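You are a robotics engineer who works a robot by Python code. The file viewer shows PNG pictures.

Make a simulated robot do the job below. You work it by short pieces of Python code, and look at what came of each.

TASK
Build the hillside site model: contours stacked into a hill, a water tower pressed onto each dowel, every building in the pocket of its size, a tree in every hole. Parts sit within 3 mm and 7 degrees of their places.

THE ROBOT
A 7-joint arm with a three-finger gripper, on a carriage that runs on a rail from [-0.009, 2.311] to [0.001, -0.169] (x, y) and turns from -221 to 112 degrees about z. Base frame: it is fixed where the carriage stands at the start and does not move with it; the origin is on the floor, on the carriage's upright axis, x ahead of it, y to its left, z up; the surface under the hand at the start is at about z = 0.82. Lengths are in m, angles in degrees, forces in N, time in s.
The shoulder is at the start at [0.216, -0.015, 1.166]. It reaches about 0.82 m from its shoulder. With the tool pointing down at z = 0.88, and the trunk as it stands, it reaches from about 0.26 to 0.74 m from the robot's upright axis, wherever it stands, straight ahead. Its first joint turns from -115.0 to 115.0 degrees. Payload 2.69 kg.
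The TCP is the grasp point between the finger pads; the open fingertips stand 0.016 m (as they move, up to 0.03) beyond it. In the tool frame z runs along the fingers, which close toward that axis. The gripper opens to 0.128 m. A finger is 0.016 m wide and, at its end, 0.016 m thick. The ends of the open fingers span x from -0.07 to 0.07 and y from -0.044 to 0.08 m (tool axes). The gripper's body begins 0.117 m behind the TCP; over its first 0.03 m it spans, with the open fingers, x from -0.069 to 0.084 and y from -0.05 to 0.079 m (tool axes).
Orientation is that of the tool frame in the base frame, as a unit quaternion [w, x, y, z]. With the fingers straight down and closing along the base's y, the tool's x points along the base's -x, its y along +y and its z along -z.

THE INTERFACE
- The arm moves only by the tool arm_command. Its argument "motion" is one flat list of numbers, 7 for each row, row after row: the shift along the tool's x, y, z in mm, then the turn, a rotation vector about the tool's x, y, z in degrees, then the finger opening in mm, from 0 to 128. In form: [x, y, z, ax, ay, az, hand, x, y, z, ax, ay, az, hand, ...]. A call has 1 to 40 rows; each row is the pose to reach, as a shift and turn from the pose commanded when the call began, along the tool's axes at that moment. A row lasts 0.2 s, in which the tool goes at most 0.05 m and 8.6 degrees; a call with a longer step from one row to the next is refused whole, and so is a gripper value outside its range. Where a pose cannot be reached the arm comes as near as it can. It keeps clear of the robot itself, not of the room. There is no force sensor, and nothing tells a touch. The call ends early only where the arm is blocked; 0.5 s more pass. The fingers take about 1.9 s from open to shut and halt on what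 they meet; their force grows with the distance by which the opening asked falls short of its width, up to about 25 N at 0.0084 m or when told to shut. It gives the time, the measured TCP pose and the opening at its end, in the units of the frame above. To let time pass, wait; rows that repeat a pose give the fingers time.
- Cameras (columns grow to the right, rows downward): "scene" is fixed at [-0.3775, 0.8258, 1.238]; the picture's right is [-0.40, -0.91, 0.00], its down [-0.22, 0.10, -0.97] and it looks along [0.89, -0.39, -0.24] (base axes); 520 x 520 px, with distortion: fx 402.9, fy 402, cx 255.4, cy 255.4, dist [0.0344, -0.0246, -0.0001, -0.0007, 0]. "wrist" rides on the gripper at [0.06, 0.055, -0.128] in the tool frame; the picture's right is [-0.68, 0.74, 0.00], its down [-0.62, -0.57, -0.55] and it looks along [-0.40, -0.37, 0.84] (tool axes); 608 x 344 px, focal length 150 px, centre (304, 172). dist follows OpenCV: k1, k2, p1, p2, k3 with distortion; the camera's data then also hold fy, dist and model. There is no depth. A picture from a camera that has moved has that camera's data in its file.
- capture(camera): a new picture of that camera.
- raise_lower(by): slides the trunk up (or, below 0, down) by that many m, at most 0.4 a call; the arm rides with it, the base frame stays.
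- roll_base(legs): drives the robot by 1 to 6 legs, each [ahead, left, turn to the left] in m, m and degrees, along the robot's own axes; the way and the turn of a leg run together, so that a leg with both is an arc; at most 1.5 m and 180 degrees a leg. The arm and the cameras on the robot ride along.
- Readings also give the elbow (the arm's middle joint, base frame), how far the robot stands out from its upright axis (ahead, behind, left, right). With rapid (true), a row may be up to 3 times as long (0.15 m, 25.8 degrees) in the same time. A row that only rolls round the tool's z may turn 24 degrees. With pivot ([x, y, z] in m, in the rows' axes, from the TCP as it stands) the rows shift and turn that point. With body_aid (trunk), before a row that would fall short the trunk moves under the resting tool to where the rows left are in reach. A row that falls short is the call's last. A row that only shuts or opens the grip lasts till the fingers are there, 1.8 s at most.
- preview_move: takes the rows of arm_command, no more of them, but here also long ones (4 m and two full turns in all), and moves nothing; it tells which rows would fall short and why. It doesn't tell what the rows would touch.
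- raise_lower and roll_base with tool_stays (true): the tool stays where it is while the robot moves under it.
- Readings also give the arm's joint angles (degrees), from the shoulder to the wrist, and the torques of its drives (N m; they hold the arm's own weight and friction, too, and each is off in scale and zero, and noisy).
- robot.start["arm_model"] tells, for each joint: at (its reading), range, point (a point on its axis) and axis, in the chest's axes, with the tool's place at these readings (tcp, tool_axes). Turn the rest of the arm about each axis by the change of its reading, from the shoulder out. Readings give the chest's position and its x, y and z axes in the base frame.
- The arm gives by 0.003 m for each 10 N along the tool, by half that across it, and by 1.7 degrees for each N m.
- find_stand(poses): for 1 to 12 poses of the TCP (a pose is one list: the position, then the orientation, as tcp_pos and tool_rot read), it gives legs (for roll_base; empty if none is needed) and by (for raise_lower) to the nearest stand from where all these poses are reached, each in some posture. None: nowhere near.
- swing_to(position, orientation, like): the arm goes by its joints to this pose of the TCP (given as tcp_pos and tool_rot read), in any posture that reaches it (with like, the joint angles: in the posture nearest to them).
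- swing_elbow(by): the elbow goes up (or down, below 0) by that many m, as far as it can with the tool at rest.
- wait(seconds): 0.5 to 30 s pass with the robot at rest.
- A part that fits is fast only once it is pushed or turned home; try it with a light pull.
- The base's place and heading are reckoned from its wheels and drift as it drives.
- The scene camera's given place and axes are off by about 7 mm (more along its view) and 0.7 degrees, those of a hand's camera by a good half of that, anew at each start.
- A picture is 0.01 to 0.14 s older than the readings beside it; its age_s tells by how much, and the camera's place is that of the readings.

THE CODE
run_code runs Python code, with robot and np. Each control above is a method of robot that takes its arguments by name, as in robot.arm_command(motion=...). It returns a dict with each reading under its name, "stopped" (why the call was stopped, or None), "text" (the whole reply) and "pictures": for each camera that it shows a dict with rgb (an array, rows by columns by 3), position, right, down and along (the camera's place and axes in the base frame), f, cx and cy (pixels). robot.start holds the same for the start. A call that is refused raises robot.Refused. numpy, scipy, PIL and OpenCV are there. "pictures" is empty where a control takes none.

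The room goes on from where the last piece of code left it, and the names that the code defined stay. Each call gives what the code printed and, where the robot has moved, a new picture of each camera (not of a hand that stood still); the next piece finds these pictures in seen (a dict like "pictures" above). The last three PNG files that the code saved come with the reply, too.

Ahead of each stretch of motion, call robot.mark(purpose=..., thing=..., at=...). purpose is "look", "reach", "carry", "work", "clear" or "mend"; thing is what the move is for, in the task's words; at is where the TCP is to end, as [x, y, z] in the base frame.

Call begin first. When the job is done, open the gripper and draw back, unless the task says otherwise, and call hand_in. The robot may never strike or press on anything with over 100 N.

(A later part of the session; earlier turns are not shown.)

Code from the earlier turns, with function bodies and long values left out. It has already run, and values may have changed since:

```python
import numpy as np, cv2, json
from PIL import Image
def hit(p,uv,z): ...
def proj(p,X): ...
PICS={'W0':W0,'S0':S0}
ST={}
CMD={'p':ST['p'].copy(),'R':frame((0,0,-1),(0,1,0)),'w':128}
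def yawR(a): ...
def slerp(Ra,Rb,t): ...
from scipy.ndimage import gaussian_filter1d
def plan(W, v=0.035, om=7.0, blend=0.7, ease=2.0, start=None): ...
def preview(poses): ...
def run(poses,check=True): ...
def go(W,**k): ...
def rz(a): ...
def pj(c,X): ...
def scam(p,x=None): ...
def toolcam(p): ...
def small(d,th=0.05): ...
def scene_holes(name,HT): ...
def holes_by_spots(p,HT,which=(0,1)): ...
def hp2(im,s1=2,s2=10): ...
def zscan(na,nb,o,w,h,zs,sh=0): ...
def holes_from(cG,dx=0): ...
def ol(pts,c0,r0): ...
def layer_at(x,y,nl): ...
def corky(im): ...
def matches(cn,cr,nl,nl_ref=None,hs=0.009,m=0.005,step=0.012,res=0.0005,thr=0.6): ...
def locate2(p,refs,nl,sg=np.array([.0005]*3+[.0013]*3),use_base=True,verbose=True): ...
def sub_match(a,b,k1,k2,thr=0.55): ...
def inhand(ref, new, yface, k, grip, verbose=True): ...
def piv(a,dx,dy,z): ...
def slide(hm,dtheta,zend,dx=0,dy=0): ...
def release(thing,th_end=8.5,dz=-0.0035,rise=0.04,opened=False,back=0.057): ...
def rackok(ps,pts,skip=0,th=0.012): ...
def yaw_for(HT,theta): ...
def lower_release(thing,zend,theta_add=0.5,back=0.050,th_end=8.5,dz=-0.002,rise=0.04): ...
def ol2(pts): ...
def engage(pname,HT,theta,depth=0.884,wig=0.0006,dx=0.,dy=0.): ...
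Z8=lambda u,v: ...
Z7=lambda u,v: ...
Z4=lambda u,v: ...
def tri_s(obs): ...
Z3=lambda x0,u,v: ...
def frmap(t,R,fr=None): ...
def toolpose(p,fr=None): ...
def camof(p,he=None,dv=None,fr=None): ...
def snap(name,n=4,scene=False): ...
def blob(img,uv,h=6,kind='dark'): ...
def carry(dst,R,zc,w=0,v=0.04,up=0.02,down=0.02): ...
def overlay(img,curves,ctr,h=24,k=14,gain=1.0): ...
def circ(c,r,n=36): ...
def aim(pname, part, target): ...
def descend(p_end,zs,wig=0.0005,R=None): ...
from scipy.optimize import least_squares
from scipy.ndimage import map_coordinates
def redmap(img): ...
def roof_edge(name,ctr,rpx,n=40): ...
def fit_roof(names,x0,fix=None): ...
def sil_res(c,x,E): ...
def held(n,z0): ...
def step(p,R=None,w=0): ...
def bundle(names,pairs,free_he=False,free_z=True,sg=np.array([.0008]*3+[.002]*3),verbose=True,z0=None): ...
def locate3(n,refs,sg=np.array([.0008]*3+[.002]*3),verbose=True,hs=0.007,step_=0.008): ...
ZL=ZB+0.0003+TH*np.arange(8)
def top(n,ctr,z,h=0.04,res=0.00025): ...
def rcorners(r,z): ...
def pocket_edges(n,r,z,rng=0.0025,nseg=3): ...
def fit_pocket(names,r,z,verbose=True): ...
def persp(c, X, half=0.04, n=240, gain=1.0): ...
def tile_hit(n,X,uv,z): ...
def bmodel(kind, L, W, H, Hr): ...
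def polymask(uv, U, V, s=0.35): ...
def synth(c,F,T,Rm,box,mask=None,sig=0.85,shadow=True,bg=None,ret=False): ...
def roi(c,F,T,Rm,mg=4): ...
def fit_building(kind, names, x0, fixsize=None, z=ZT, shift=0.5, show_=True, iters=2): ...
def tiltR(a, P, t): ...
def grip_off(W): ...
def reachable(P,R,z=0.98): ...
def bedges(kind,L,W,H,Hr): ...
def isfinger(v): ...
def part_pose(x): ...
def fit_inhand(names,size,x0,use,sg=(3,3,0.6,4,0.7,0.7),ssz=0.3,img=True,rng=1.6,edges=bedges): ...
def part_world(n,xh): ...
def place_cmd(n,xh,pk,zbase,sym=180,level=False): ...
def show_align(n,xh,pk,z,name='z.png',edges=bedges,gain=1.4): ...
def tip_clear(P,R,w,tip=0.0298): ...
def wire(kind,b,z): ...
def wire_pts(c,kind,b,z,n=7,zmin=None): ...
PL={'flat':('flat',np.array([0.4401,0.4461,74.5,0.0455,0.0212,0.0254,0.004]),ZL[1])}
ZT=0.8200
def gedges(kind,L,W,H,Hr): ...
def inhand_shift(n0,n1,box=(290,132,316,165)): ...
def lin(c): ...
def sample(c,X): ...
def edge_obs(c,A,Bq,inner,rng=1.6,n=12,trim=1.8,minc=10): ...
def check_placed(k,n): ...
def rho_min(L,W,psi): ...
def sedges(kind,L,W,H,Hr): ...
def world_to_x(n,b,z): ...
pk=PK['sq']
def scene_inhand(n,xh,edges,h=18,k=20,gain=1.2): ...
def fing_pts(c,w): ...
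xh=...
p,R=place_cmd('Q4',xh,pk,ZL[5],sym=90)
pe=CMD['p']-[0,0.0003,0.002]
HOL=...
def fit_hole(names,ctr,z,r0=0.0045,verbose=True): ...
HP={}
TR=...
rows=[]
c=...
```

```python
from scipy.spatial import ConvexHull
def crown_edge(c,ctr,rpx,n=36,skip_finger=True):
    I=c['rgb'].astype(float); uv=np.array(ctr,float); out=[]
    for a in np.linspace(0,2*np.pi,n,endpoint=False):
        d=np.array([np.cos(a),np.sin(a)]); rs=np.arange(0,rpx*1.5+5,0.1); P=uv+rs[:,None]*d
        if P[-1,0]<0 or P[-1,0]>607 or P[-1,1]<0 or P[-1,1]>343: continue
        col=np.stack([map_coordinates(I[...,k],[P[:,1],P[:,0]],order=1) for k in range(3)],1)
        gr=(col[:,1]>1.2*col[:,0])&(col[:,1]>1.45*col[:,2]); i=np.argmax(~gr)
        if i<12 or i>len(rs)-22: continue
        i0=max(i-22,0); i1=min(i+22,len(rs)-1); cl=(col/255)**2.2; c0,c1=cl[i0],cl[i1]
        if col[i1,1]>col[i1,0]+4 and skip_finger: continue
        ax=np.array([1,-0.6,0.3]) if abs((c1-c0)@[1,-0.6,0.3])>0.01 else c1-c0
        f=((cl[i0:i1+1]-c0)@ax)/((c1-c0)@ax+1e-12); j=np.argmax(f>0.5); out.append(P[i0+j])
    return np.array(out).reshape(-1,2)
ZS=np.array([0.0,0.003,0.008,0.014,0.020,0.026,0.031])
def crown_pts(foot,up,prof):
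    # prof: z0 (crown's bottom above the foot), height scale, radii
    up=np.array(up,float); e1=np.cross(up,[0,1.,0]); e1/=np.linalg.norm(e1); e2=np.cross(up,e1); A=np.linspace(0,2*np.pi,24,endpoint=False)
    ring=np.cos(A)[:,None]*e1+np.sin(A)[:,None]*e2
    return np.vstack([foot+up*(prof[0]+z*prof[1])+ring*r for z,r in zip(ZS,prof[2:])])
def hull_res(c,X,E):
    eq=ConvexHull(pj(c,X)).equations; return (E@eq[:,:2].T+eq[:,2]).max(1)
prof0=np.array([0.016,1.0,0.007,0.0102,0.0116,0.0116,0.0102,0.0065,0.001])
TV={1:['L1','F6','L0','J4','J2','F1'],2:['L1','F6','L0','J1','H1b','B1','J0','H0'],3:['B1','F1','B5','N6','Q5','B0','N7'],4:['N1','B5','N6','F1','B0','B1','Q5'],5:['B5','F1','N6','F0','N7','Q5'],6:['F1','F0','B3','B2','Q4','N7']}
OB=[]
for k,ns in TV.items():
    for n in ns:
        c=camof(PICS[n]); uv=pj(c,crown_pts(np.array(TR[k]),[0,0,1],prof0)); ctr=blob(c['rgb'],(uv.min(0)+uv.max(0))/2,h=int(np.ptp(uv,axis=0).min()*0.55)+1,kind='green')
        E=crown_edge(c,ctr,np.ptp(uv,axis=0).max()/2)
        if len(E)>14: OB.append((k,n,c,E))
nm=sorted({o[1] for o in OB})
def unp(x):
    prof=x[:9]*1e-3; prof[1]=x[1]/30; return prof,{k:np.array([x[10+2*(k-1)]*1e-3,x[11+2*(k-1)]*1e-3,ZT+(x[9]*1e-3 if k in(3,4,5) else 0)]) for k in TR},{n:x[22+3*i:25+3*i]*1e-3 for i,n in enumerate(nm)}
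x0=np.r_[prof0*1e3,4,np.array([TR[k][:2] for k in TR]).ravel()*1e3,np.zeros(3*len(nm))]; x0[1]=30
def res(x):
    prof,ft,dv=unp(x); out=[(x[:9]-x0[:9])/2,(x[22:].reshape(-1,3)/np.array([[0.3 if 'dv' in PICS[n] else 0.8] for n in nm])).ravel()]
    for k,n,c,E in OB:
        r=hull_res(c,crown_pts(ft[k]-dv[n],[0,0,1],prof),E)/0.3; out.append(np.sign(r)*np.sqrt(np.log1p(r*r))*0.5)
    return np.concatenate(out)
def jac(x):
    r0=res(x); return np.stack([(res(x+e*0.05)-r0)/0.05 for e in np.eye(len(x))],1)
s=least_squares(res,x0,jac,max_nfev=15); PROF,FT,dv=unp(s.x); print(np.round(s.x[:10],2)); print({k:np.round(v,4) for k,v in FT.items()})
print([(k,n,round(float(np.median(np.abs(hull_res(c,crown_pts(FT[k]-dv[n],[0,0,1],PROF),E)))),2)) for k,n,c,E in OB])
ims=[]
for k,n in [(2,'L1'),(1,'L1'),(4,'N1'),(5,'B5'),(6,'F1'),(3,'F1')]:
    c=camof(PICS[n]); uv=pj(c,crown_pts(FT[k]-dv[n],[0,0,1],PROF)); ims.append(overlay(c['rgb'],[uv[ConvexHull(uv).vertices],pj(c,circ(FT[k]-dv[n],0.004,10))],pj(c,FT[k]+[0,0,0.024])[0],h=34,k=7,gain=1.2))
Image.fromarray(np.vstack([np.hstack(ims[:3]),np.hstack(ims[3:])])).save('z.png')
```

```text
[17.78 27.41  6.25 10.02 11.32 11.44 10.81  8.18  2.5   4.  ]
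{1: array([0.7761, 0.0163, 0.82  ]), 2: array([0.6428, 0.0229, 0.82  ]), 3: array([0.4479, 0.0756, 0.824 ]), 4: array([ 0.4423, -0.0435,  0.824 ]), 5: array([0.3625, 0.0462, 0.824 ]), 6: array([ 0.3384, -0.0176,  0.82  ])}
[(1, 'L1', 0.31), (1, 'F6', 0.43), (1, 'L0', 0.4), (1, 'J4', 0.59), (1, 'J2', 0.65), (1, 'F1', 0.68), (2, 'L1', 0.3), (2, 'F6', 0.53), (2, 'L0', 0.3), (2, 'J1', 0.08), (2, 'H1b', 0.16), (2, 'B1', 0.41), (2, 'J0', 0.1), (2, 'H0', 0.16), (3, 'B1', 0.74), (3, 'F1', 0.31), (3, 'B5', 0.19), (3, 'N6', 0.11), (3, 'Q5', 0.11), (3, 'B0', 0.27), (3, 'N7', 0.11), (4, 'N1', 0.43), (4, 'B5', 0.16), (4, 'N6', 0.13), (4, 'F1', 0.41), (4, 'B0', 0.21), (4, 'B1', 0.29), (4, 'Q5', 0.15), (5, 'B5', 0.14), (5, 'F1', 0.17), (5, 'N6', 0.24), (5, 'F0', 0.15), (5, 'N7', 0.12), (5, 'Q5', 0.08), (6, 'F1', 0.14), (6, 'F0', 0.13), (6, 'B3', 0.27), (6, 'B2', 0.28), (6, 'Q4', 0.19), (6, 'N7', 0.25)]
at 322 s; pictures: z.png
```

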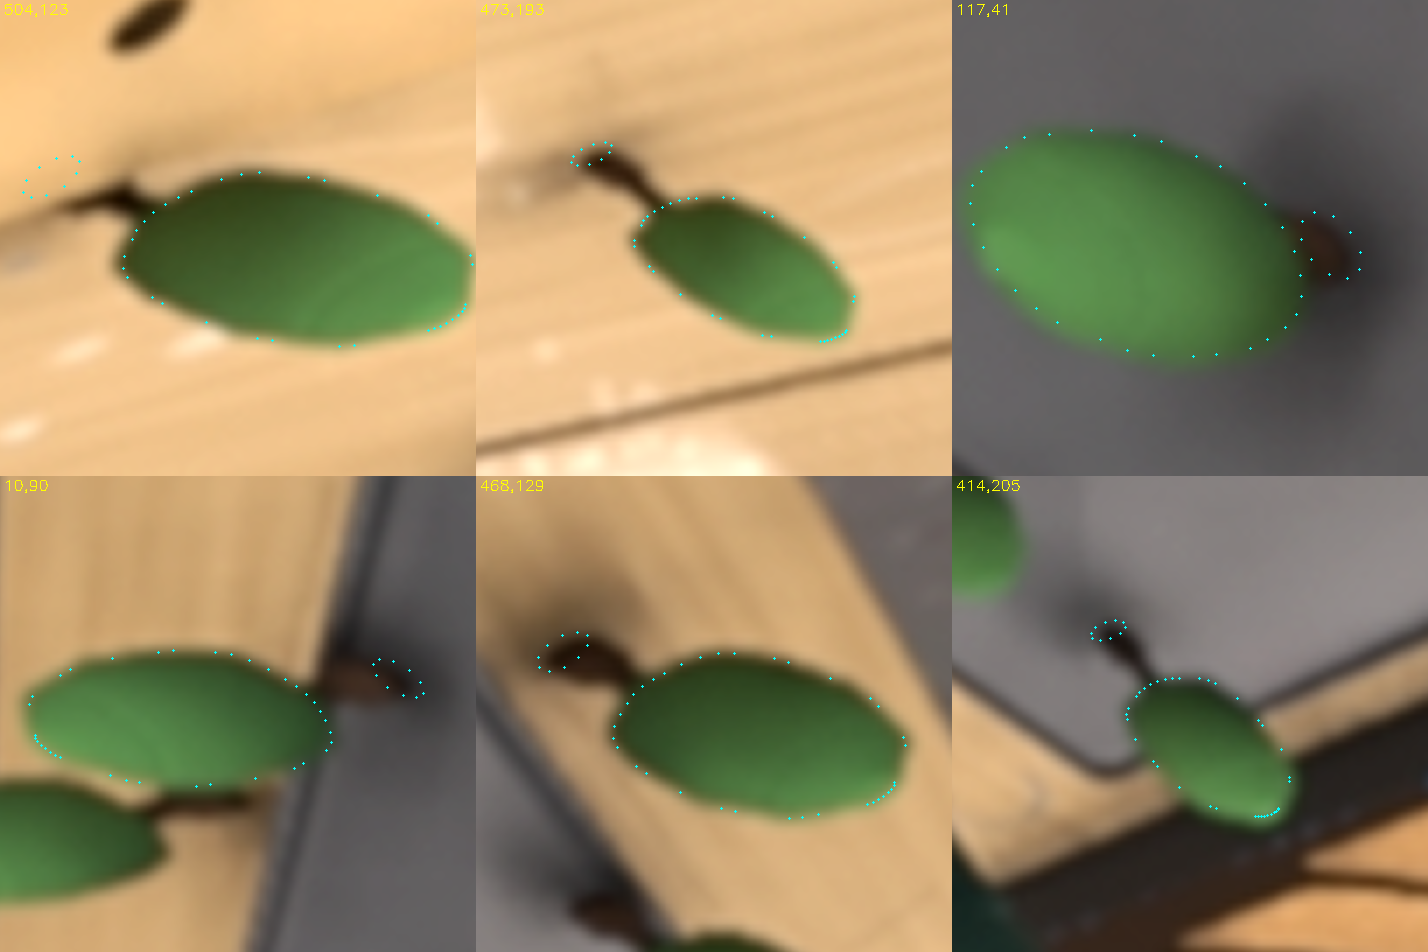

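```python
TZ=0.0483
def obstacles(trees):
    O=[('box',b[:5],z+b[5]+b[6]) for kind,b,z in PL.values()]+[('cyl',(0.6148,0.3956,0.0127),0.927),('cyl',(0.6201,0.2872,0.0127),0.927)]
    return O+[('cyl',(HP[k][1][0],HP[k][1][1],0.0116),ZL[HP[k][0]-1]+0.046) for k in trees]
def d2(o,q):
    if o[0]=='cyl': return np.hypot(q[0]-o[1][0],q[1]-o[1][1])-o[1][2]
    v=(rz(-o[1][2])@np.r_[q[:2]-o[1][:2],0])[:2]; return np.linalg.norm(np.maximum(np.abs(v)-o[1][3:5]/2,0))
def clear_at(P,a,w,O):
    m=1
    for az in (90,210,330):
        d=np.array([np.cos(np.radians(az+a)),np.sin(np.radians(az+a)),0])
        for ww in (22,w):
            for o in O:
                if o[2]>P[2]-0.0298-0.002: m=min(m,d2(o,P+d*(ww*5e-4+0.008))-0.008)
                if o[2]>P[2]-0.0298+0.027: m=min(m,d2(o,P+d*(ww*5e-4+0.014))-0.011)
    return m
order=['L4b','L6','L3','L4a','L2','L1']
for i,k in enumerate(order):
    l,h=HP[k]; P=np.array([h[0],h[1],ZL[l-1]+TZ]); O=obstacles(order[:i])
    print(k,[(a,int(clear_at(P,a,36,O)*1e3),int(min(min(tip_clear(P,yawR(a),w)) for w in (23,36)))) for a in range(-60,60,10)])
```

```text
L4b [(-60, 41, 6), (-50, 38, 6), (-40, 36, 6), (-30, 34, 6), (-20, 34, 6), (-10, 36, 6), (0, 38, 6), (10, 41, 6), (20, 45, 6), (30, 49, 6), (40, 49, 6), (50, 45, 6)]
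L6 [(-60, 12, 6), (-50, 17, 12), (-40, 16, 6), (-30, 10, 6), (-20, 5, 6), (-10, 0, 6), (0, -3, 6), (10, -6, 6), (20, -5, 6), (30, -3, 6), (40, 1, 6), (50, 6, 6)]
L3 [(-60, -7, 6), (-50, -5, 6), (-40, -3, 6), (-30, 0, 6), (-20, 4, 6), (-10, 8, 6), (0, 11, 6), (10, 8, 6), (20, 4, 6), (30, 1, 6), (40, -3, 6), (50, -7, 6)]
L4a [(-60, 9, 6), (-50, 3, 6), (-40, -1, 6), (-30, -7, 6), (-20, -8, 6), (-10, -5, 6), (0, -1, 6), (10, 3, 6), (20, 7, 6), (30, 9, 6), (40, 12, 6), (50, 13, 6)]
L2 [(-60, -5, 6), (-50, -10, 6), (-40, -13, 6), (-30, -12, 6), (-20, -8, 6), (-10, -3, 6), (0, 1, 6), (10, 7, 6), (20, 11, 6), (30, 10, 6), (40, 5, 6), (50, 0, 6)]
L1 [(-60, 24, 6), (-50, 23, 6), (-40, 19, 6), (-30, 17, 6), (-20, 17, 6), (-10, 18, 6), (0, 21, 6), (10, 25, 6), (20, 24, 6), (30, 23, 6), (40, 22, 6), (50, 23, 6)]
at 322 s; pictures: none, as the robot has not moved
```

```python
AH={'L4b':25,'L6':-45,'L3':0,'L4a':45,'L2':23,'L1':10}
def fit_tree(n,foot,show_=True):
    c=camof(PICS[n]); foot=np.array(foot,float); uv=pj(c,crown_pts(foot,[0,0,1],PROF)); ctr=blob(c['rgb'],(uv.min(0)+uv.max(0))/2,h=int(np.ptp(uv,axis=0).min()*0.55)+1,kind='green')
    E=crown_edge(c,ctr,np.ptp(uv,axis=0).max()/2,n=48)
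    s=least_squares(lambda x:hull_res(c,crown_pts(foot+np.r_[x*1e-3,0],[0,0,1],PROF),E),np.zeros(2)+0.01,loss='soft_l1',f_scale=0.2,diff_step=None,jac='3-point')
    f=foot+np.r_[s.x*1e-3,0]; print('  tree at',np.round(f,4),'moved',np.round(s.x,1),len(E),'res',np.round(np.median(s.fun),2),np.round(np.median(np.abs(s.fun)),2))
    uv=pj(c,crown_pts(f,[0,0,1],PROF))
    if show_: Image.fromarray(overlay(c['rgb'],[uv[ConvexHull(uv).vertices],pj(c,circ(f,0.004,10))],uv.mean(0),h=24,k=12,gain=1.4)).save('z.png')
    return f
Rg=yawR(5); Pg=FT[3]+[0,0,TZ]
robot.mark(purpose='reach',thing='tree on the tray',at=Pg.round(4).tolist())
p0=CMD['p'].copy(); R0=CMD['R']
r=go([(p0+[0,0,0.058],R0,44,0.025),(np.array([0.525,0.225,0.975]),slerp(R0,Rg,0.4),44),(Pg+[0.005,0.015,0.062],Rg,44),(Pg+[0,0,0.037],Rg,44,0.025)],v=0.045,om=7.5)
snap('A30',n=6,scene=True); f=fit_tree('A30',FT[3])
```

```text
t 325.0 stop None tcp [0.4499 0.0754 0.9084] rot [0.0, -0.043, 0.999, 0.002] w 0.044 
  q [-11.   10.6  24.6 143.   -2.9  14.4  -9.3] tq [ -1.61   0.4  -11.    -2.4   -0.15   0.15   0.01] chest [0.0003 0.0467 1.1618] xyh [-0.0003, 0.0458, -0.5]
  meas-cmd mm [ 2.  -0.2 -0.9] deg [ 0.23  0.01 -0.07]
  tree at [0.4483 0.075  0.824 ] moved [ 0.4 -0.6] 48 res 0.18 0.18
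at 325 s; pictures: scene, wrist, z.png
```

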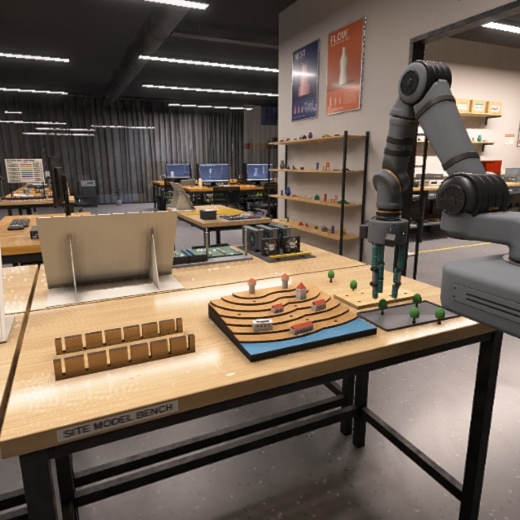

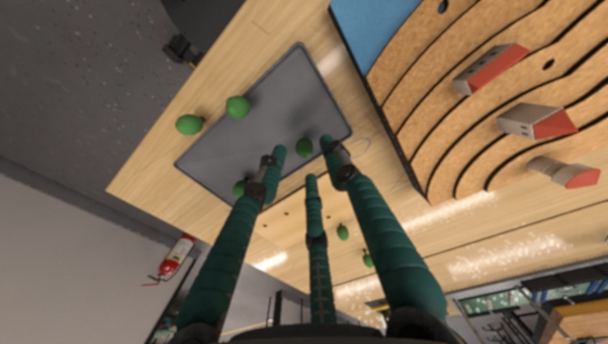

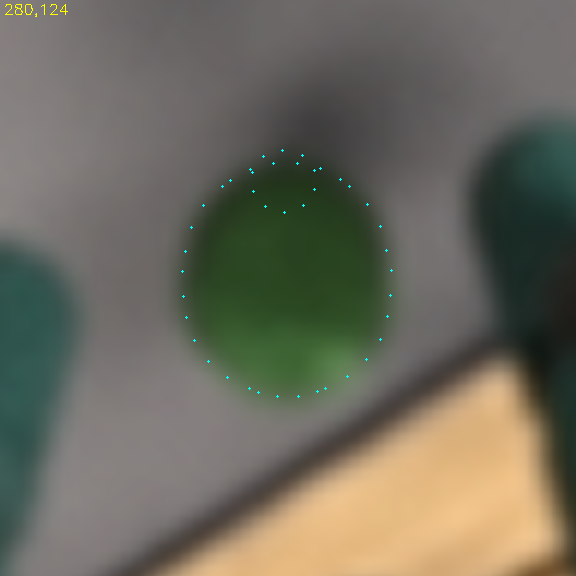

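```python
AX=np.array([0.0003,-0.0003,0])   # the grip's centre in the tool frame
def grip_cmd(n,f,dz=TZ,hg=0.028):
    c=camof(PICS[n]); g=np.array(f)+[0,0,hg]; off=g-(c['t']+c['R']@(AX+[0,0,dz-hg])); print('  off',np.round(off*1e3,1)); return CMD['p']+off,off
p,off=grip_cmd('A30',f)
r=go([(p,Rg,34)],v=0.02)
snap('A31',n=6); f=fit_tree('A31',f); p,off=grip_cmd('A31',f)
```

```text
off [ -1.   -0.2 -36.1]
t 326.4 stop None tcp [0.4469 0.0759 0.8743] rot [-0.001, -0.042, 0.999, 0.001] w 0.038 
  q [-11.4  11.3  32.7 143.6   0.8   4.5  -8.3] tq [ -1.3    0.02 -11.15  -1.31   0.     0.03  -0.01] chest [0.0002 0.0466 1.1618] xyh [-0.0003, 0.0458, -0.5]
  meas-cmd mm [0.1 0.6 1.1] deg [ 0.11  0.12 -0.19]
  tree at [0.4467 0.075  0.824 ] moved [-1.6 -0. ] 40 res 0.17 0.17
  off [ 0.2 -0.2 -2.2]
at 326 s; pictures: scene, wrist, z.png
```

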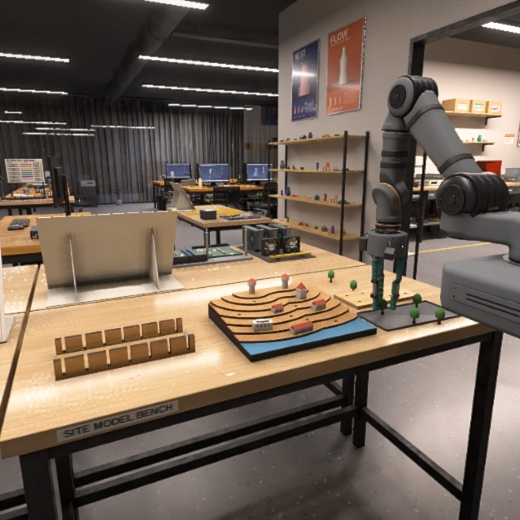

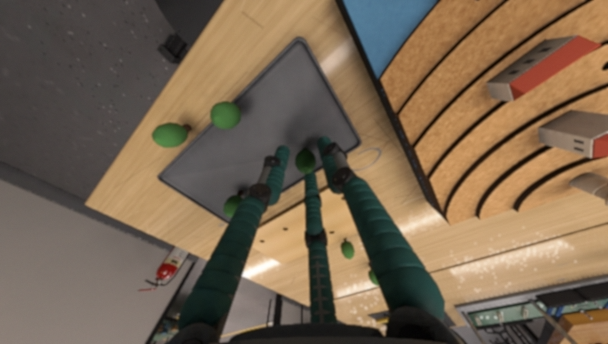

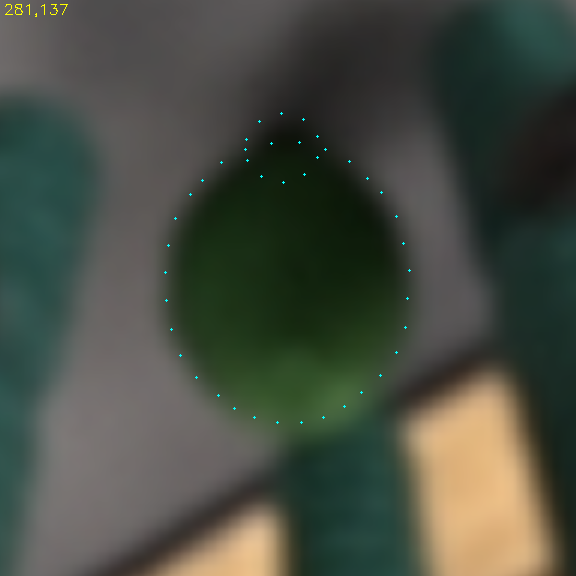

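```python
r=run([(CMD['p'],Rg,0)])
snap('A32',n=6)
print(ST['w'])
if 0.019<ST['w']<0.026:
    k='L4b'; l,h=HP[k]; Rp=yawR(AH[k]); Pp=np.array([h[0],h[1],ZL[l]+0.049])
    robot.mark(purpose='carry',thing='tree to its hole',at=(Pp-[0,0,0.006]).round(4).tolist())
    p0=CMD['p'].copy()
    r=go([(p0+[0,0,0.045],Rg,0,0.025),(np.array([0.452,0.15,0.965]),Rg,0),(np.array([0.47,0.30,0.975]),slerp(Rg,Rp,0.5),0),(Pp+[-0.008,-0.025,0.05],Rp,0),(Pp+[0,0,0.022],Rp,0,0.025)],v=0.045)
    snap('A33',n=10,scene=True); c=locate3('A33',['N3','T3','N6','H2b'])
    ct=toolcam(PICS['A33']); ft=AX+[0,0,0.049]; uv=pj(ct,crown_pts(ft,[0,0,-1],PROF))
    a_=overlay(c['rgb'],[uv[ConvexHull(uv).vertices],pj(ct,circ(ft,0.004,14)),pj(c,circ([h[0],h[1],ZL[l]],0.0046,14))],(305,152),h=22,k=16,gain=1.4)
    cs=scam(PICS['SA33']); X=np.vstack([crown_pts(ft,[0,0,-1],PROF)[::3],circ(ft,0.004,8)])@c['R'].T+c['t']
    b_=overlay(PICS['SA33']['rgb'],[proj(cs,X[-8:]),proj(cs,c['t']+c['R']@(ft-[0,0,0.046]))],proj(cs,X.mean(0)),h=16,k=22,gain=1.2)
    Image.fromarray(np.hstack([a_,b_])).save('z.png')
```

```text
t 327.2 stop None tcp [0.4469 0.0759 0.8743] rot [-0.001, -0.042, 0.999, 0.001] w 0.0234 
  q [-11.4  11.3  32.7 143.6   0.8   4.5  -8.2] tq [ -1.29  -0.11 -11.64  -1.27  -0.06   0.04  -0.06] chest [0.0002 0.0466 1.1618] xyh [-0.0003, 0.0458, -0.5]
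  meas-cmd mm [0.1 0.6 1.1] deg [ 0.11  0.12 -0.19]
0.0234
t 330.7 stop None tcp [0.526  0.4704 0.9371] rot [-0.001, -0.215, 0.977, 0.001] w 0.0234 
  q [-39.1  -4.8  54.4  65.  -19.5  71.3  -1.4] tq [ -1.19  -0.09 -19.72  -6.76   0.1    0.1   -0.01] chest [0.0002 0.0465 1.1618] xyh [-0.0003, 0.0458, -0.5]
  meas-cmd mm [ 1.1 -0.8  2.3] deg [ 0.09  0.14 -0.18]
  loc A33 [ 0.16 -0.09 -0.04] [-0.02 -0.07  0.07] [208, 241, 198, 211] [0.13 0.11] t [0.5258 0.4705 0.937 ]
at 331 s; pictures: scene, wrist, z.png
```

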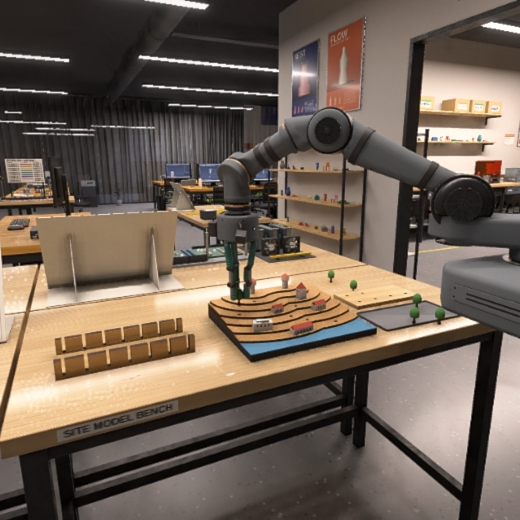

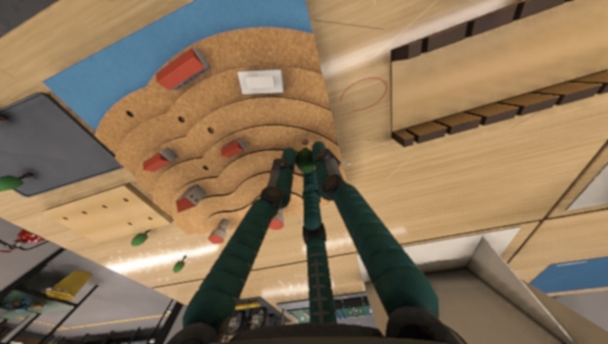

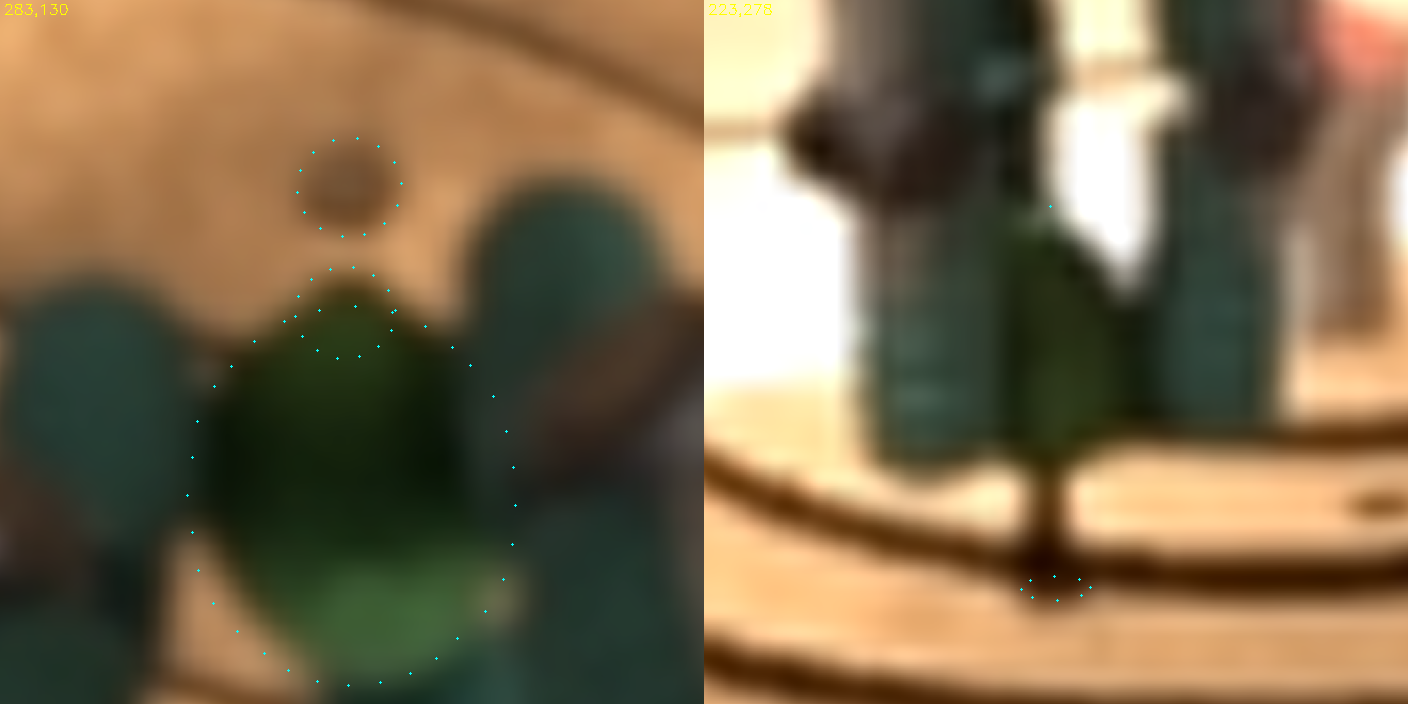

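```python
I=PICS['A33']['rgb']
for v in range(143,156): print(v,[tuple(int(q) for q in I[v,u]) for u in (302,304,305,307)])
print(pj(ct,circ(AX+[0,0,0.0503],0.004,36))[:,1].min(), pj(ct,crown_pts(AX+[0,0,0.0503],[0,0,-1],PROF))[:,1].min(),pj(ct,AX+[0,0,0.0503]))
b_=overlay(PICS['SA33']['rgb'],[proj(cs,fing_pts(c,23.4))],proj(cs,X.mean(0)),h=16,k=22,gain=1.2)
Image.fromarray(np.hstack([overlay(I,[],(305,152),h=16,k=22,gain=2.2),b_])).save('z.png')
```

```text
143 [(96, 67, 41), (78, 53, 31), (78, 53, 30), (100, 69, 41)]
144 [(109, 77, 49), (92, 64, 38), (90, 62, 35), (118, 85, 53)]
145 [(123, 89, 59), (119, 88, 58), (118, 86, 56), (137, 101, 67)]
146 [(126, 92, 61), (127, 95, 64), (126, 94, 63), (140, 104, 69)]
147 [(117, 86, 57), (101, 75, 46), (100, 75, 45), (123, 92, 59)]
148 [(99, 75, 47), (65, 50, 24), (61, 47, 21), (92, 70, 41)]
149 [(73, 59, 33), (44, 41, 16), (41, 40, 14), (60, 50, 24)]
150 [(49, 45, 20), (36, 42, 17), (35, 42, 17), (39, 39, 15)]
151 [(35, 39, 15), (31, 42, 17), (31, 42, 17), (30, 37, 14)]
152 [(29, 38, 15), (28, 40, 16), (28, 40, 16), (26, 36, 14)]
153 [(26, 36, 14), (26, 37, 14), (26, 37, 15), (24, 34, 13)]
154 [(23, 34, 13), (23, 34, 13), (23, 34, 13), (21, 31, 12)]
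155 [(20, 30, 11), (21, 31, 12), (21, 31, 12), (18, 27, 10)]
146.25965591643762 148.66995620523798 [[304.533  149.1346]]
at 331 s; pictures: z.png
```

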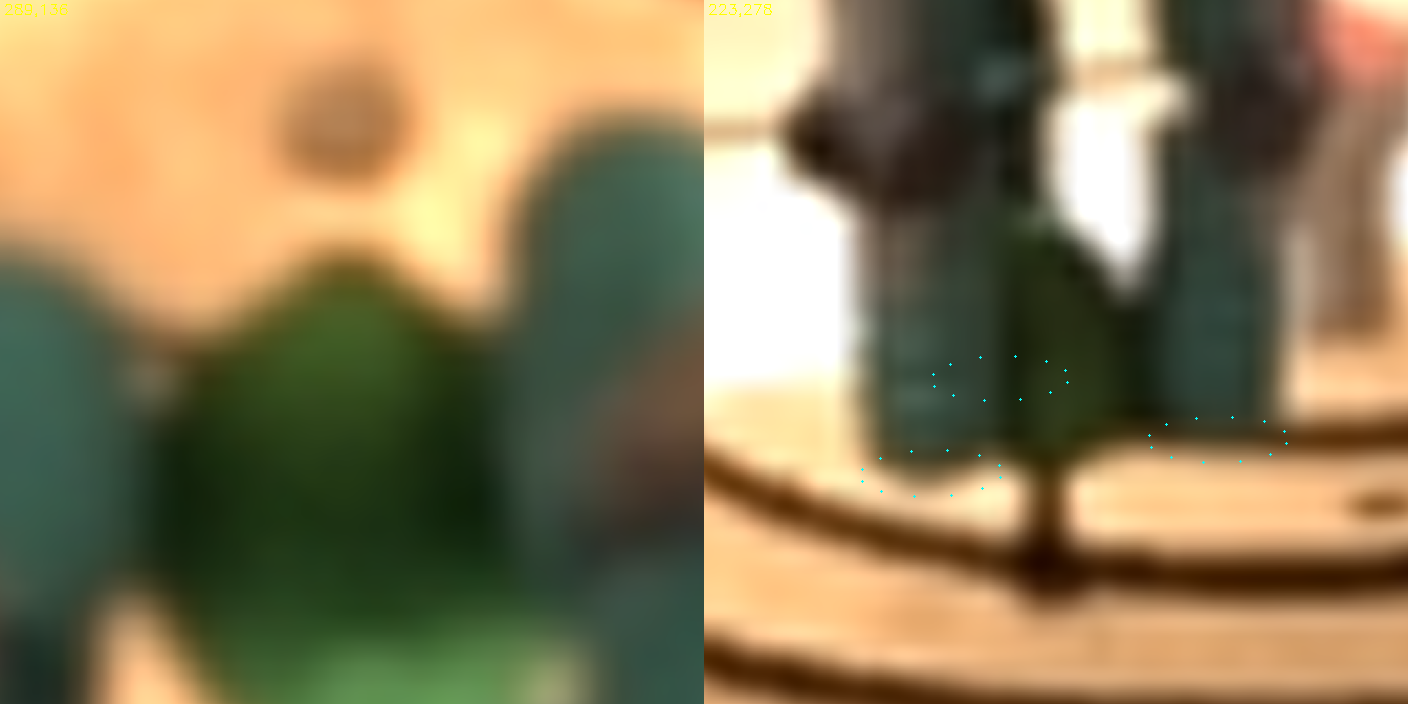

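```python
def tree_cmd(n,ft,k,dz):
    l,h=HP[k]; c=camof(PICS[n]); P=c['t']+c['R']@ft; tgt=np.array([h[0],h[1],ZL[l]+dz]); print('  foot off',np.round((P-tgt+[0,0,dz])*1e3,2)); return CMD['p']+tgt-P
ft=AX+[0,0,0.0505]
r=go([(tree_cmd('A33',ft,k,0.0025),Rp,0)],v=0.018)
snap('A34',n=6); c=locate3('A34',['A33']); p=tree_cmd('A34',ft,k,0); R=CMD['R']
r=run([(p+[0,0,0.002],R,0),(p+[0,0,0.0007],R,0),(p-[0,0,0.0006],R,0),(p-[0,0,0.002],R,0),(p-[0,0,0.0038],R,0)])
snap('A35',n=6,scene=True); c=locate3('A35',['A33','A34']); p=tree_cmd('A35',ft,k,0)
Image.fromarray(np.hstack([overlay(PICS[n]['rgb'],[],(305,156),h=18,k=13,gain=2) for n in ('A33','A34','A35')])).save('z.png')
```

```text
foot off [ 0.68 -1.02 22.67]
t 331.6 stop None tcp [0.5246 0.4727 0.9143] rot [-0.002, -0.215, 0.977, 0.0] w 0.0234 
  q [-39.3  -4.9  56.7  65.6 -18.3  67.8   0. ] tq [ -0.89  -0.31 -20.95  -6.06   0.12  -0.03  -0.01] chest [0.0003 0.0467 1.1618] xyh [-0.0003, 0.0458, -0.5]
  meas-cmd mm [ 0.4  0.4 -0.3] deg [-0.05  0.22 -0.18]
  loc A34 [ 0.13 -0.05  0.42] [ 0.   -0.09  0.08] [295] [0.09 0.06] t [0.5249 0.4725 0.9158]
  foot off [-0.31  0.88  1.55]
t 333.1 stop None tcp [0.5255 0.473  0.9104] rot [-0.001, -0.215, 0.977, 0.001] w 0.0234 
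  q [-39.2  -4.9  57.   66.3 -18.   66.6   0.3] tq [ -1.27  -0.09 -20.54  -5.99   0.08   0.02   0.01] chest [0.0002 0.0466 1.1618] xyh [-0.0003, 0.0458, -0.5]
  meas-cmd mm [1.  1.6 1.1] deg [ 0.09  0.14 -0.18]
  loc A35 [-0.2  -0.66 -0.29] [ 0.   -0.05  0.05] [287, 308] [0.07 0.07] t [0.5247 0.4714 0.9106]
  foot off [-0.43 -0.12 -3.72]
at 333 s; pictures: scene, wrist, z.png
```

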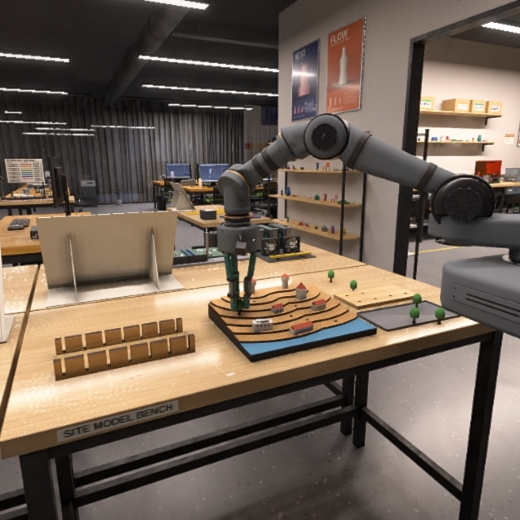

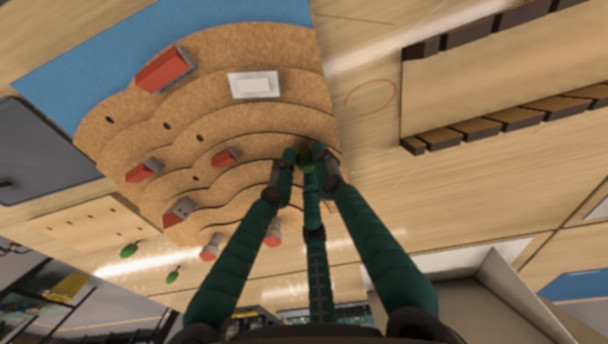

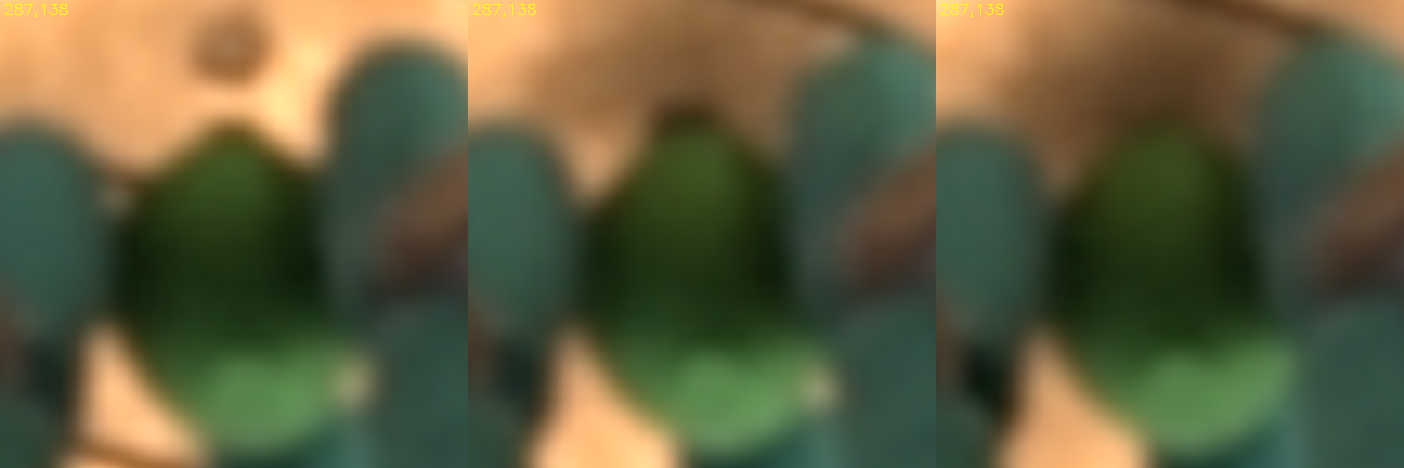

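```python
r=run([(p-[0,0,0.0055],R,0),(p-[0,0,0.007],R,0)])
snap('A36',n=6,scene=True); c=locate3('A36',['A35','A34']); p=tree_cmd('A36',ft,k,0)
```

```text
t 333.9 stop None tcp [0.5247 0.4714 0.9079] rot [-0.001, -0.215, 0.977, 0.002] w 0.0234 
  q [-39.1  -4.9  57.3  66.2 -17.8  66.2   0.3] tq [ -1.72  -0.25 -19.44  -5.25   0.    -0.05   0.07] chest [0.0001 0.0465 1.1618] xyh [-0.0003, 0.0458, -0.5]
  meas-cmd mm [-0.3 -0.1  1.9] deg [ 0.2   0.16 -0.18]
  loc A36 [ 1.01  0.26 -0.01] [ 0.02 -0.02  0.06] [306, 306] [0.06 0.06] t [0.5253 0.4711 0.9082]
  foot off [ 0.1  -0.41 -6.09]
at 334 s; pictures: scene, wrist
```

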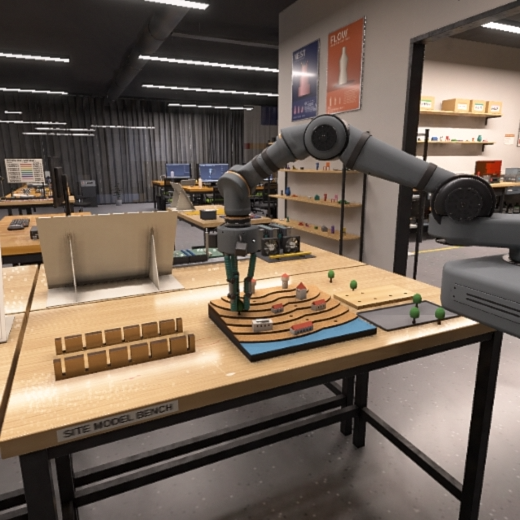

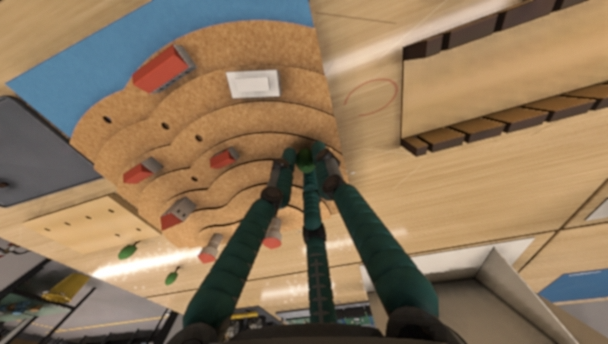

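```python
robot.mark(purpose='clear',thing='tree in its hole',at=(CMD['p']+[0,0,0.04]).round(4).tolist())
r=run([(CMD['p'],CMD['R'],37)])
snap('A37',n=6,scene=True); c=locate3('A37',['A35','A36']); l,h=HP[k]; f=fit_tree('A37',[h[0],h[1],ZL[l-1]])
a=-45
for t in (5,6,6.5,7,8):
    G=FT[1]+[0,0,0.028]; Rg=tiltR(a,G,t); Pg=G-Rg[:,2]*(TZ-0.028)
    W=[(CMD['p']+[0,0,0.04],CMD['R'],38),(np.array([0.56,0.38,0.995]),slerp(CMD['R'],Rg,0.2),40),(np.array([0.70,0.12,0.98]),slerp(CMD['R'],Rg,0.85),44),(Pg-Rg[:,2]*0.038,Rg,44),(Pg,Rg,44),(Pg+[0.003,0,0],Rg,44)]
    print(t,preview(plan(W))[:110])
```

```text
t 334.5 stop None tcp [0.5244 0.4717 0.9075] rot [-0.001, -0.215, 0.977, 0.002] w 0.0377 
  q [-39.1  -4.9  57.3  66.5 -17.7  65.9   0.5] tq [ -1.44  -0.12 -20.18  -6.32   0.     0.12  -0.04] chest [0.0002 0.0466 1.1617] xyh [-0.0003, 0.0458, -0.5]
  meas-cmd mm [-0.6  0.2  1.5] deg [ 0.2   0.16 -0.18]
  loc A37 [-0.04 -0.19 -0.31] [-0.02 -0.02  0.05] [279, 278] [0.06 0.05] t [0.5251 0.4712 0.907 ]
  tree at [0.5254 0.4712 0.8578] moved [ 0.5 -0.1] 43 res -0.12 0.17
5 would fall short: row 19, 20, 21 (row 19: the arm is stretched; short by 0.01 m and 0.0 degrees; no clear post
6 would fall short: row 20, 21 (row 20: the arm is stretched; short by 0.012 m and 0.0 degrees; no clear posture
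6.5 would fall short: row 20, 21 (row 20: the arm is stretched; short by 0.007 m and 0.0 degrees; no clear posture
7 every row is in reach
8 every row is in reach
at 335 s; pictures: scene, wrist, z.png
```

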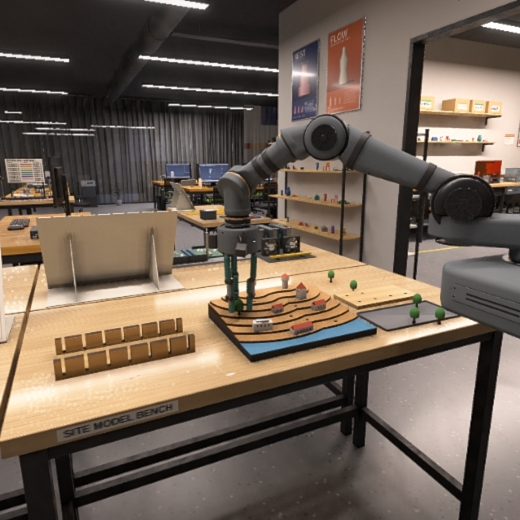

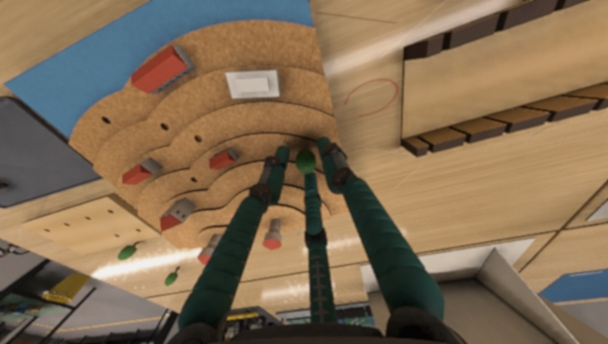

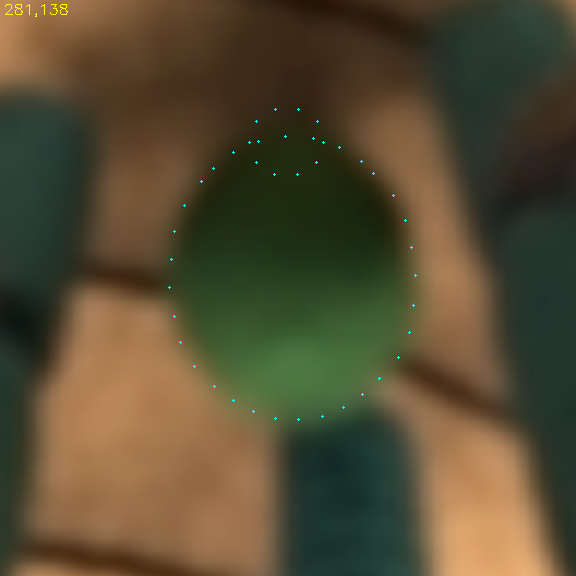

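```python
G=FT[1]+[0,0,0.028]; Rg=tiltR(a,G,7); Pg=G-Rg[:,2]*(TZ-0.028)
robot.mark(purpose='reach',thing='far tree on the table',at=Pg.round(4).tolist())
p0=CMD['p'].copy(); R0=CMD['R']
r=go([(p0+[0,0,0.052],R0,37,0.025),(np.array([0.56,0.40,0.99]),slerp(R0,Rg,0.2),40),(np.array([0.70,0.14,0.985]),slerp(R0,Rg,0.85),44),(Pg-Rg[:,2]*0.065+[-0.008,0.015,0],Rg,44),(Pg-Rg[:,2]*0.038,Rg,44,0.025)],v=0.045,om=7.5)
snap('A10',n=6,scene=True); f=fit_tree('A10',FT[1]); p,off=grip_cmd('A10',f)
```

```text
t 338.3 stop None tcp [0.7697 0.0159 0.9051] rot [0.056, 0.381, 0.923, 0.024] w 0.0444 
  q [ -2.4   5.9  73.5  31.8 -22.2  80.2  17.9] tq [ -1.63  -0.25 -22.95  -6.92   0.05  -0.14   0.04] chest [0.0003 0.0467 1.1618] xyh [-0.0003, 0.0459, -0.5]
  meas-cmd mm [ 0.7 -0.6 -0.8] deg [0.26 0.02 0.16]
  tree at [0.7775 0.0159 0.82  ] moved [ 1.4 -0.4] 48 res -0.04 0.08
  off [  6.    0.3 -36.9]
at 338 s; pictures: scene, wrist, z.png
```

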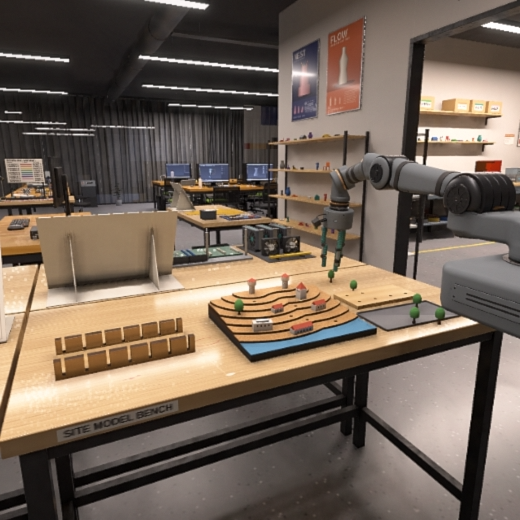

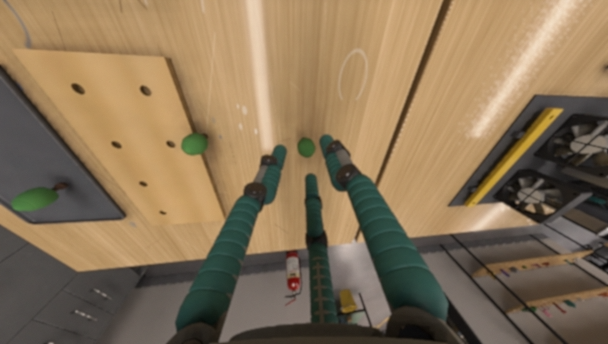

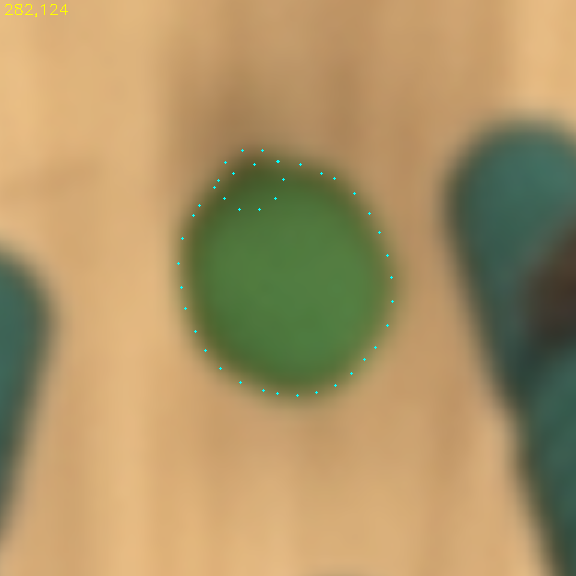

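```python
r=go([(p,Rg,34)],v=0.02)
snap('A11',n=6); f=fit_tree('A11',f); p,off=grip_cmd('A11',f)
```

```text
t 340.2 stop None tcp [0.7742 0.0169 0.8692] rot [0.056, 0.381, 0.923, 0.024] w 0.0344 
  q [  0.1   2.4  81.3  20.7 -23.9  84.3  17.4] tq [ -1.71  -0.07 -23.08  -7.07   0.03  -0.03   0.01] chest [-0.0006  0.0466  1.1517] xyh [-0.0003, 0.0458, -0.5]
  meas-cmd mm [-0.8  0.1  0.2] deg [0.26 0.02 0.16]
  tree at [0.7761 0.0173 0.82  ] moved [-1.3  1.5] 44 res -0.02 0.1
  off [-0.3  0.4 -0.6]
at 340 s; pictures: scene, wrist, z.png
```

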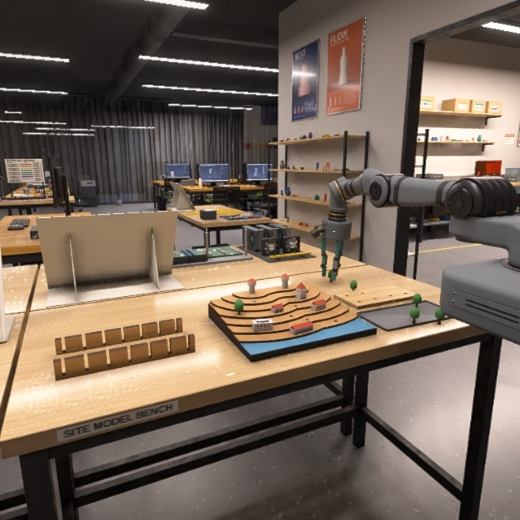

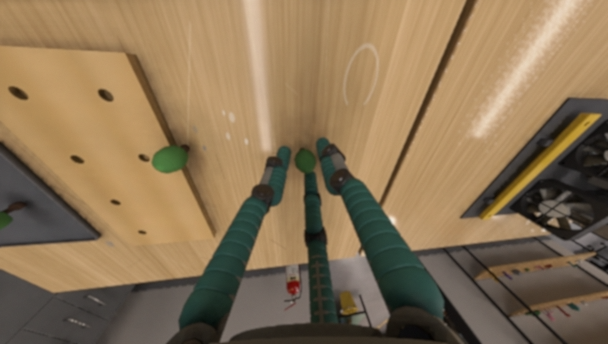

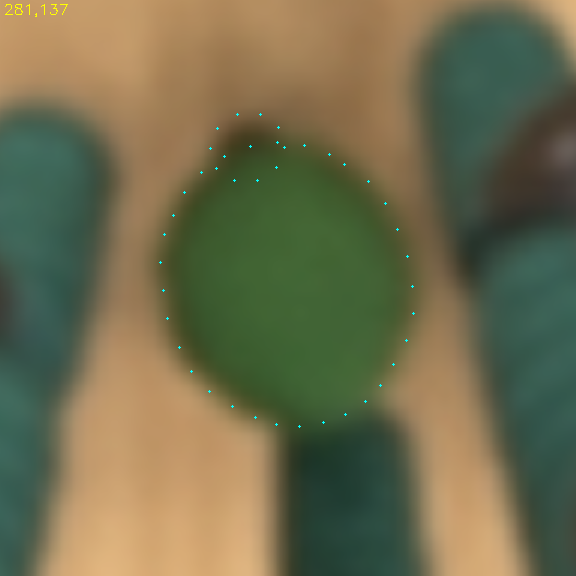

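```python
def tree_view(n,ft,up,k):
    l,h=HP[k]; c=camof(PICS[n]); ct=toolcam(PICS[n]); uv=pj(ct,crown_pts(ft,up,PROF))
    a_=overlay(c['rgb'],[uv[ConvexHull(uv).vertices],pj(ct,circ(ft+np.array(up)*0.001,0.004,14)),pj(c,circ([h[0],h[1],ZL[l]],0.0046,14))],(305,153),h=20,k=12,gain=1.6)
    a2=overlay(c['rgb'],[],(305,153),h=20,k=12,gain=2.0)
    cs=scam(PICS['S'+n]); X=np.vstack([circ(ft,0.004,8),[ft+np.array(up)*z for z in (0.006,0.012,0.018,0.046)]])@c['R'].T+c['t']
    b_=overlay(PICS['S'+n]['rgb'],[proj(cs,X)],proj(cs,X[-2]+[0,0,0.005]),h=15,k=16,gain=1.2)
    Image.fromarray(np.hstack([a_,a2,b_])).save('z.png')
r=run([(CMD['p'],Rg,0)])
snap('A12',n=6)
if 0.019<ST['w']<0.026:
    k='L6'; l,h=HP[k]; Rp=yawR(AH[k]); Pp=np.array([h[0],h[1],ZL[l]+0.049])
    robot.mark(purpose='carry',thing='tree to its hole',at=(Pp-[0,0,0.006]).round(4).tolist())
    p0=CMD['p'].copy()
    r=go([(p0-Rg[:,2]*0.04,Rg,0,0.025),(np.array([0.73,0.08,0.975]),slerp(Rg,Rp,0.2),0),(np.array([0.60,0.27,1.0]),slerp(Rg,Rp,0.8),0),(Pp+[-0.003,-0.012,0.065],Rp,0),(Pp+[0,0,0.026],Rp,0,0.025)],v=0.045)
    snap('A13',n=10,scene=True); c=locate3('A13',['N3','N6','T3','J2'])
    ft=AX+[0,0,0.0487]; tree_view('A13',ft,[0,0,-1],k)
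    Image.fromarray(np.hstack([overlay(PICS[n]['rgb'],[],(305,156),h=18,k=13,gain=1.7) for n in ('A11','A12','A13')])).save('z2.png')
```

```text
t 340.9 stop None tcp [0.7743 0.0168 0.8692] rot [0.056, 0.381, 0.923, 0.024] w 0.0236 
  q [  0.2   2.4  81.3  20.6 -23.9  84.3  17.4] tq [ -1.27  -0.17 -23.22  -6.92   0.    -0.06  -0.03] chest [-0.0007  0.0466  1.1517] xyh [-0.0003, 0.0458, -0.5]
  meas-cmd mm [-0.7  0.   0.2] deg [0.26 0.02 0.16]
t 344.5 stop None tcp [0.5673 0.4099 0.9507] rot [0.0, 0.384, 0.923, 0.004] w 0.0236 
  q [-39.4   4.4  50.1  67.6 -20.1  73.   59.1] tq [ -1.61   0.04 -19.79  -6.12   0.11  -0.03   0.03] chest [-0.0006  0.0468  1.1517] xyh [-0.0003, 0.0458, -0.5]
  meas-cmd mm [-0.1  0.5 -0.1] deg [ 0.42 -0.18 -0.18]
  loc A13 [-1.07 -1.06 -0.37] [-0.09  0.08  0.02] [148, 137, 172, 46] [0.12 0.12] t [0.5663 0.4086 0.9516]
at 344 s; pictures: scene, wrist, z.png, z2.png
```

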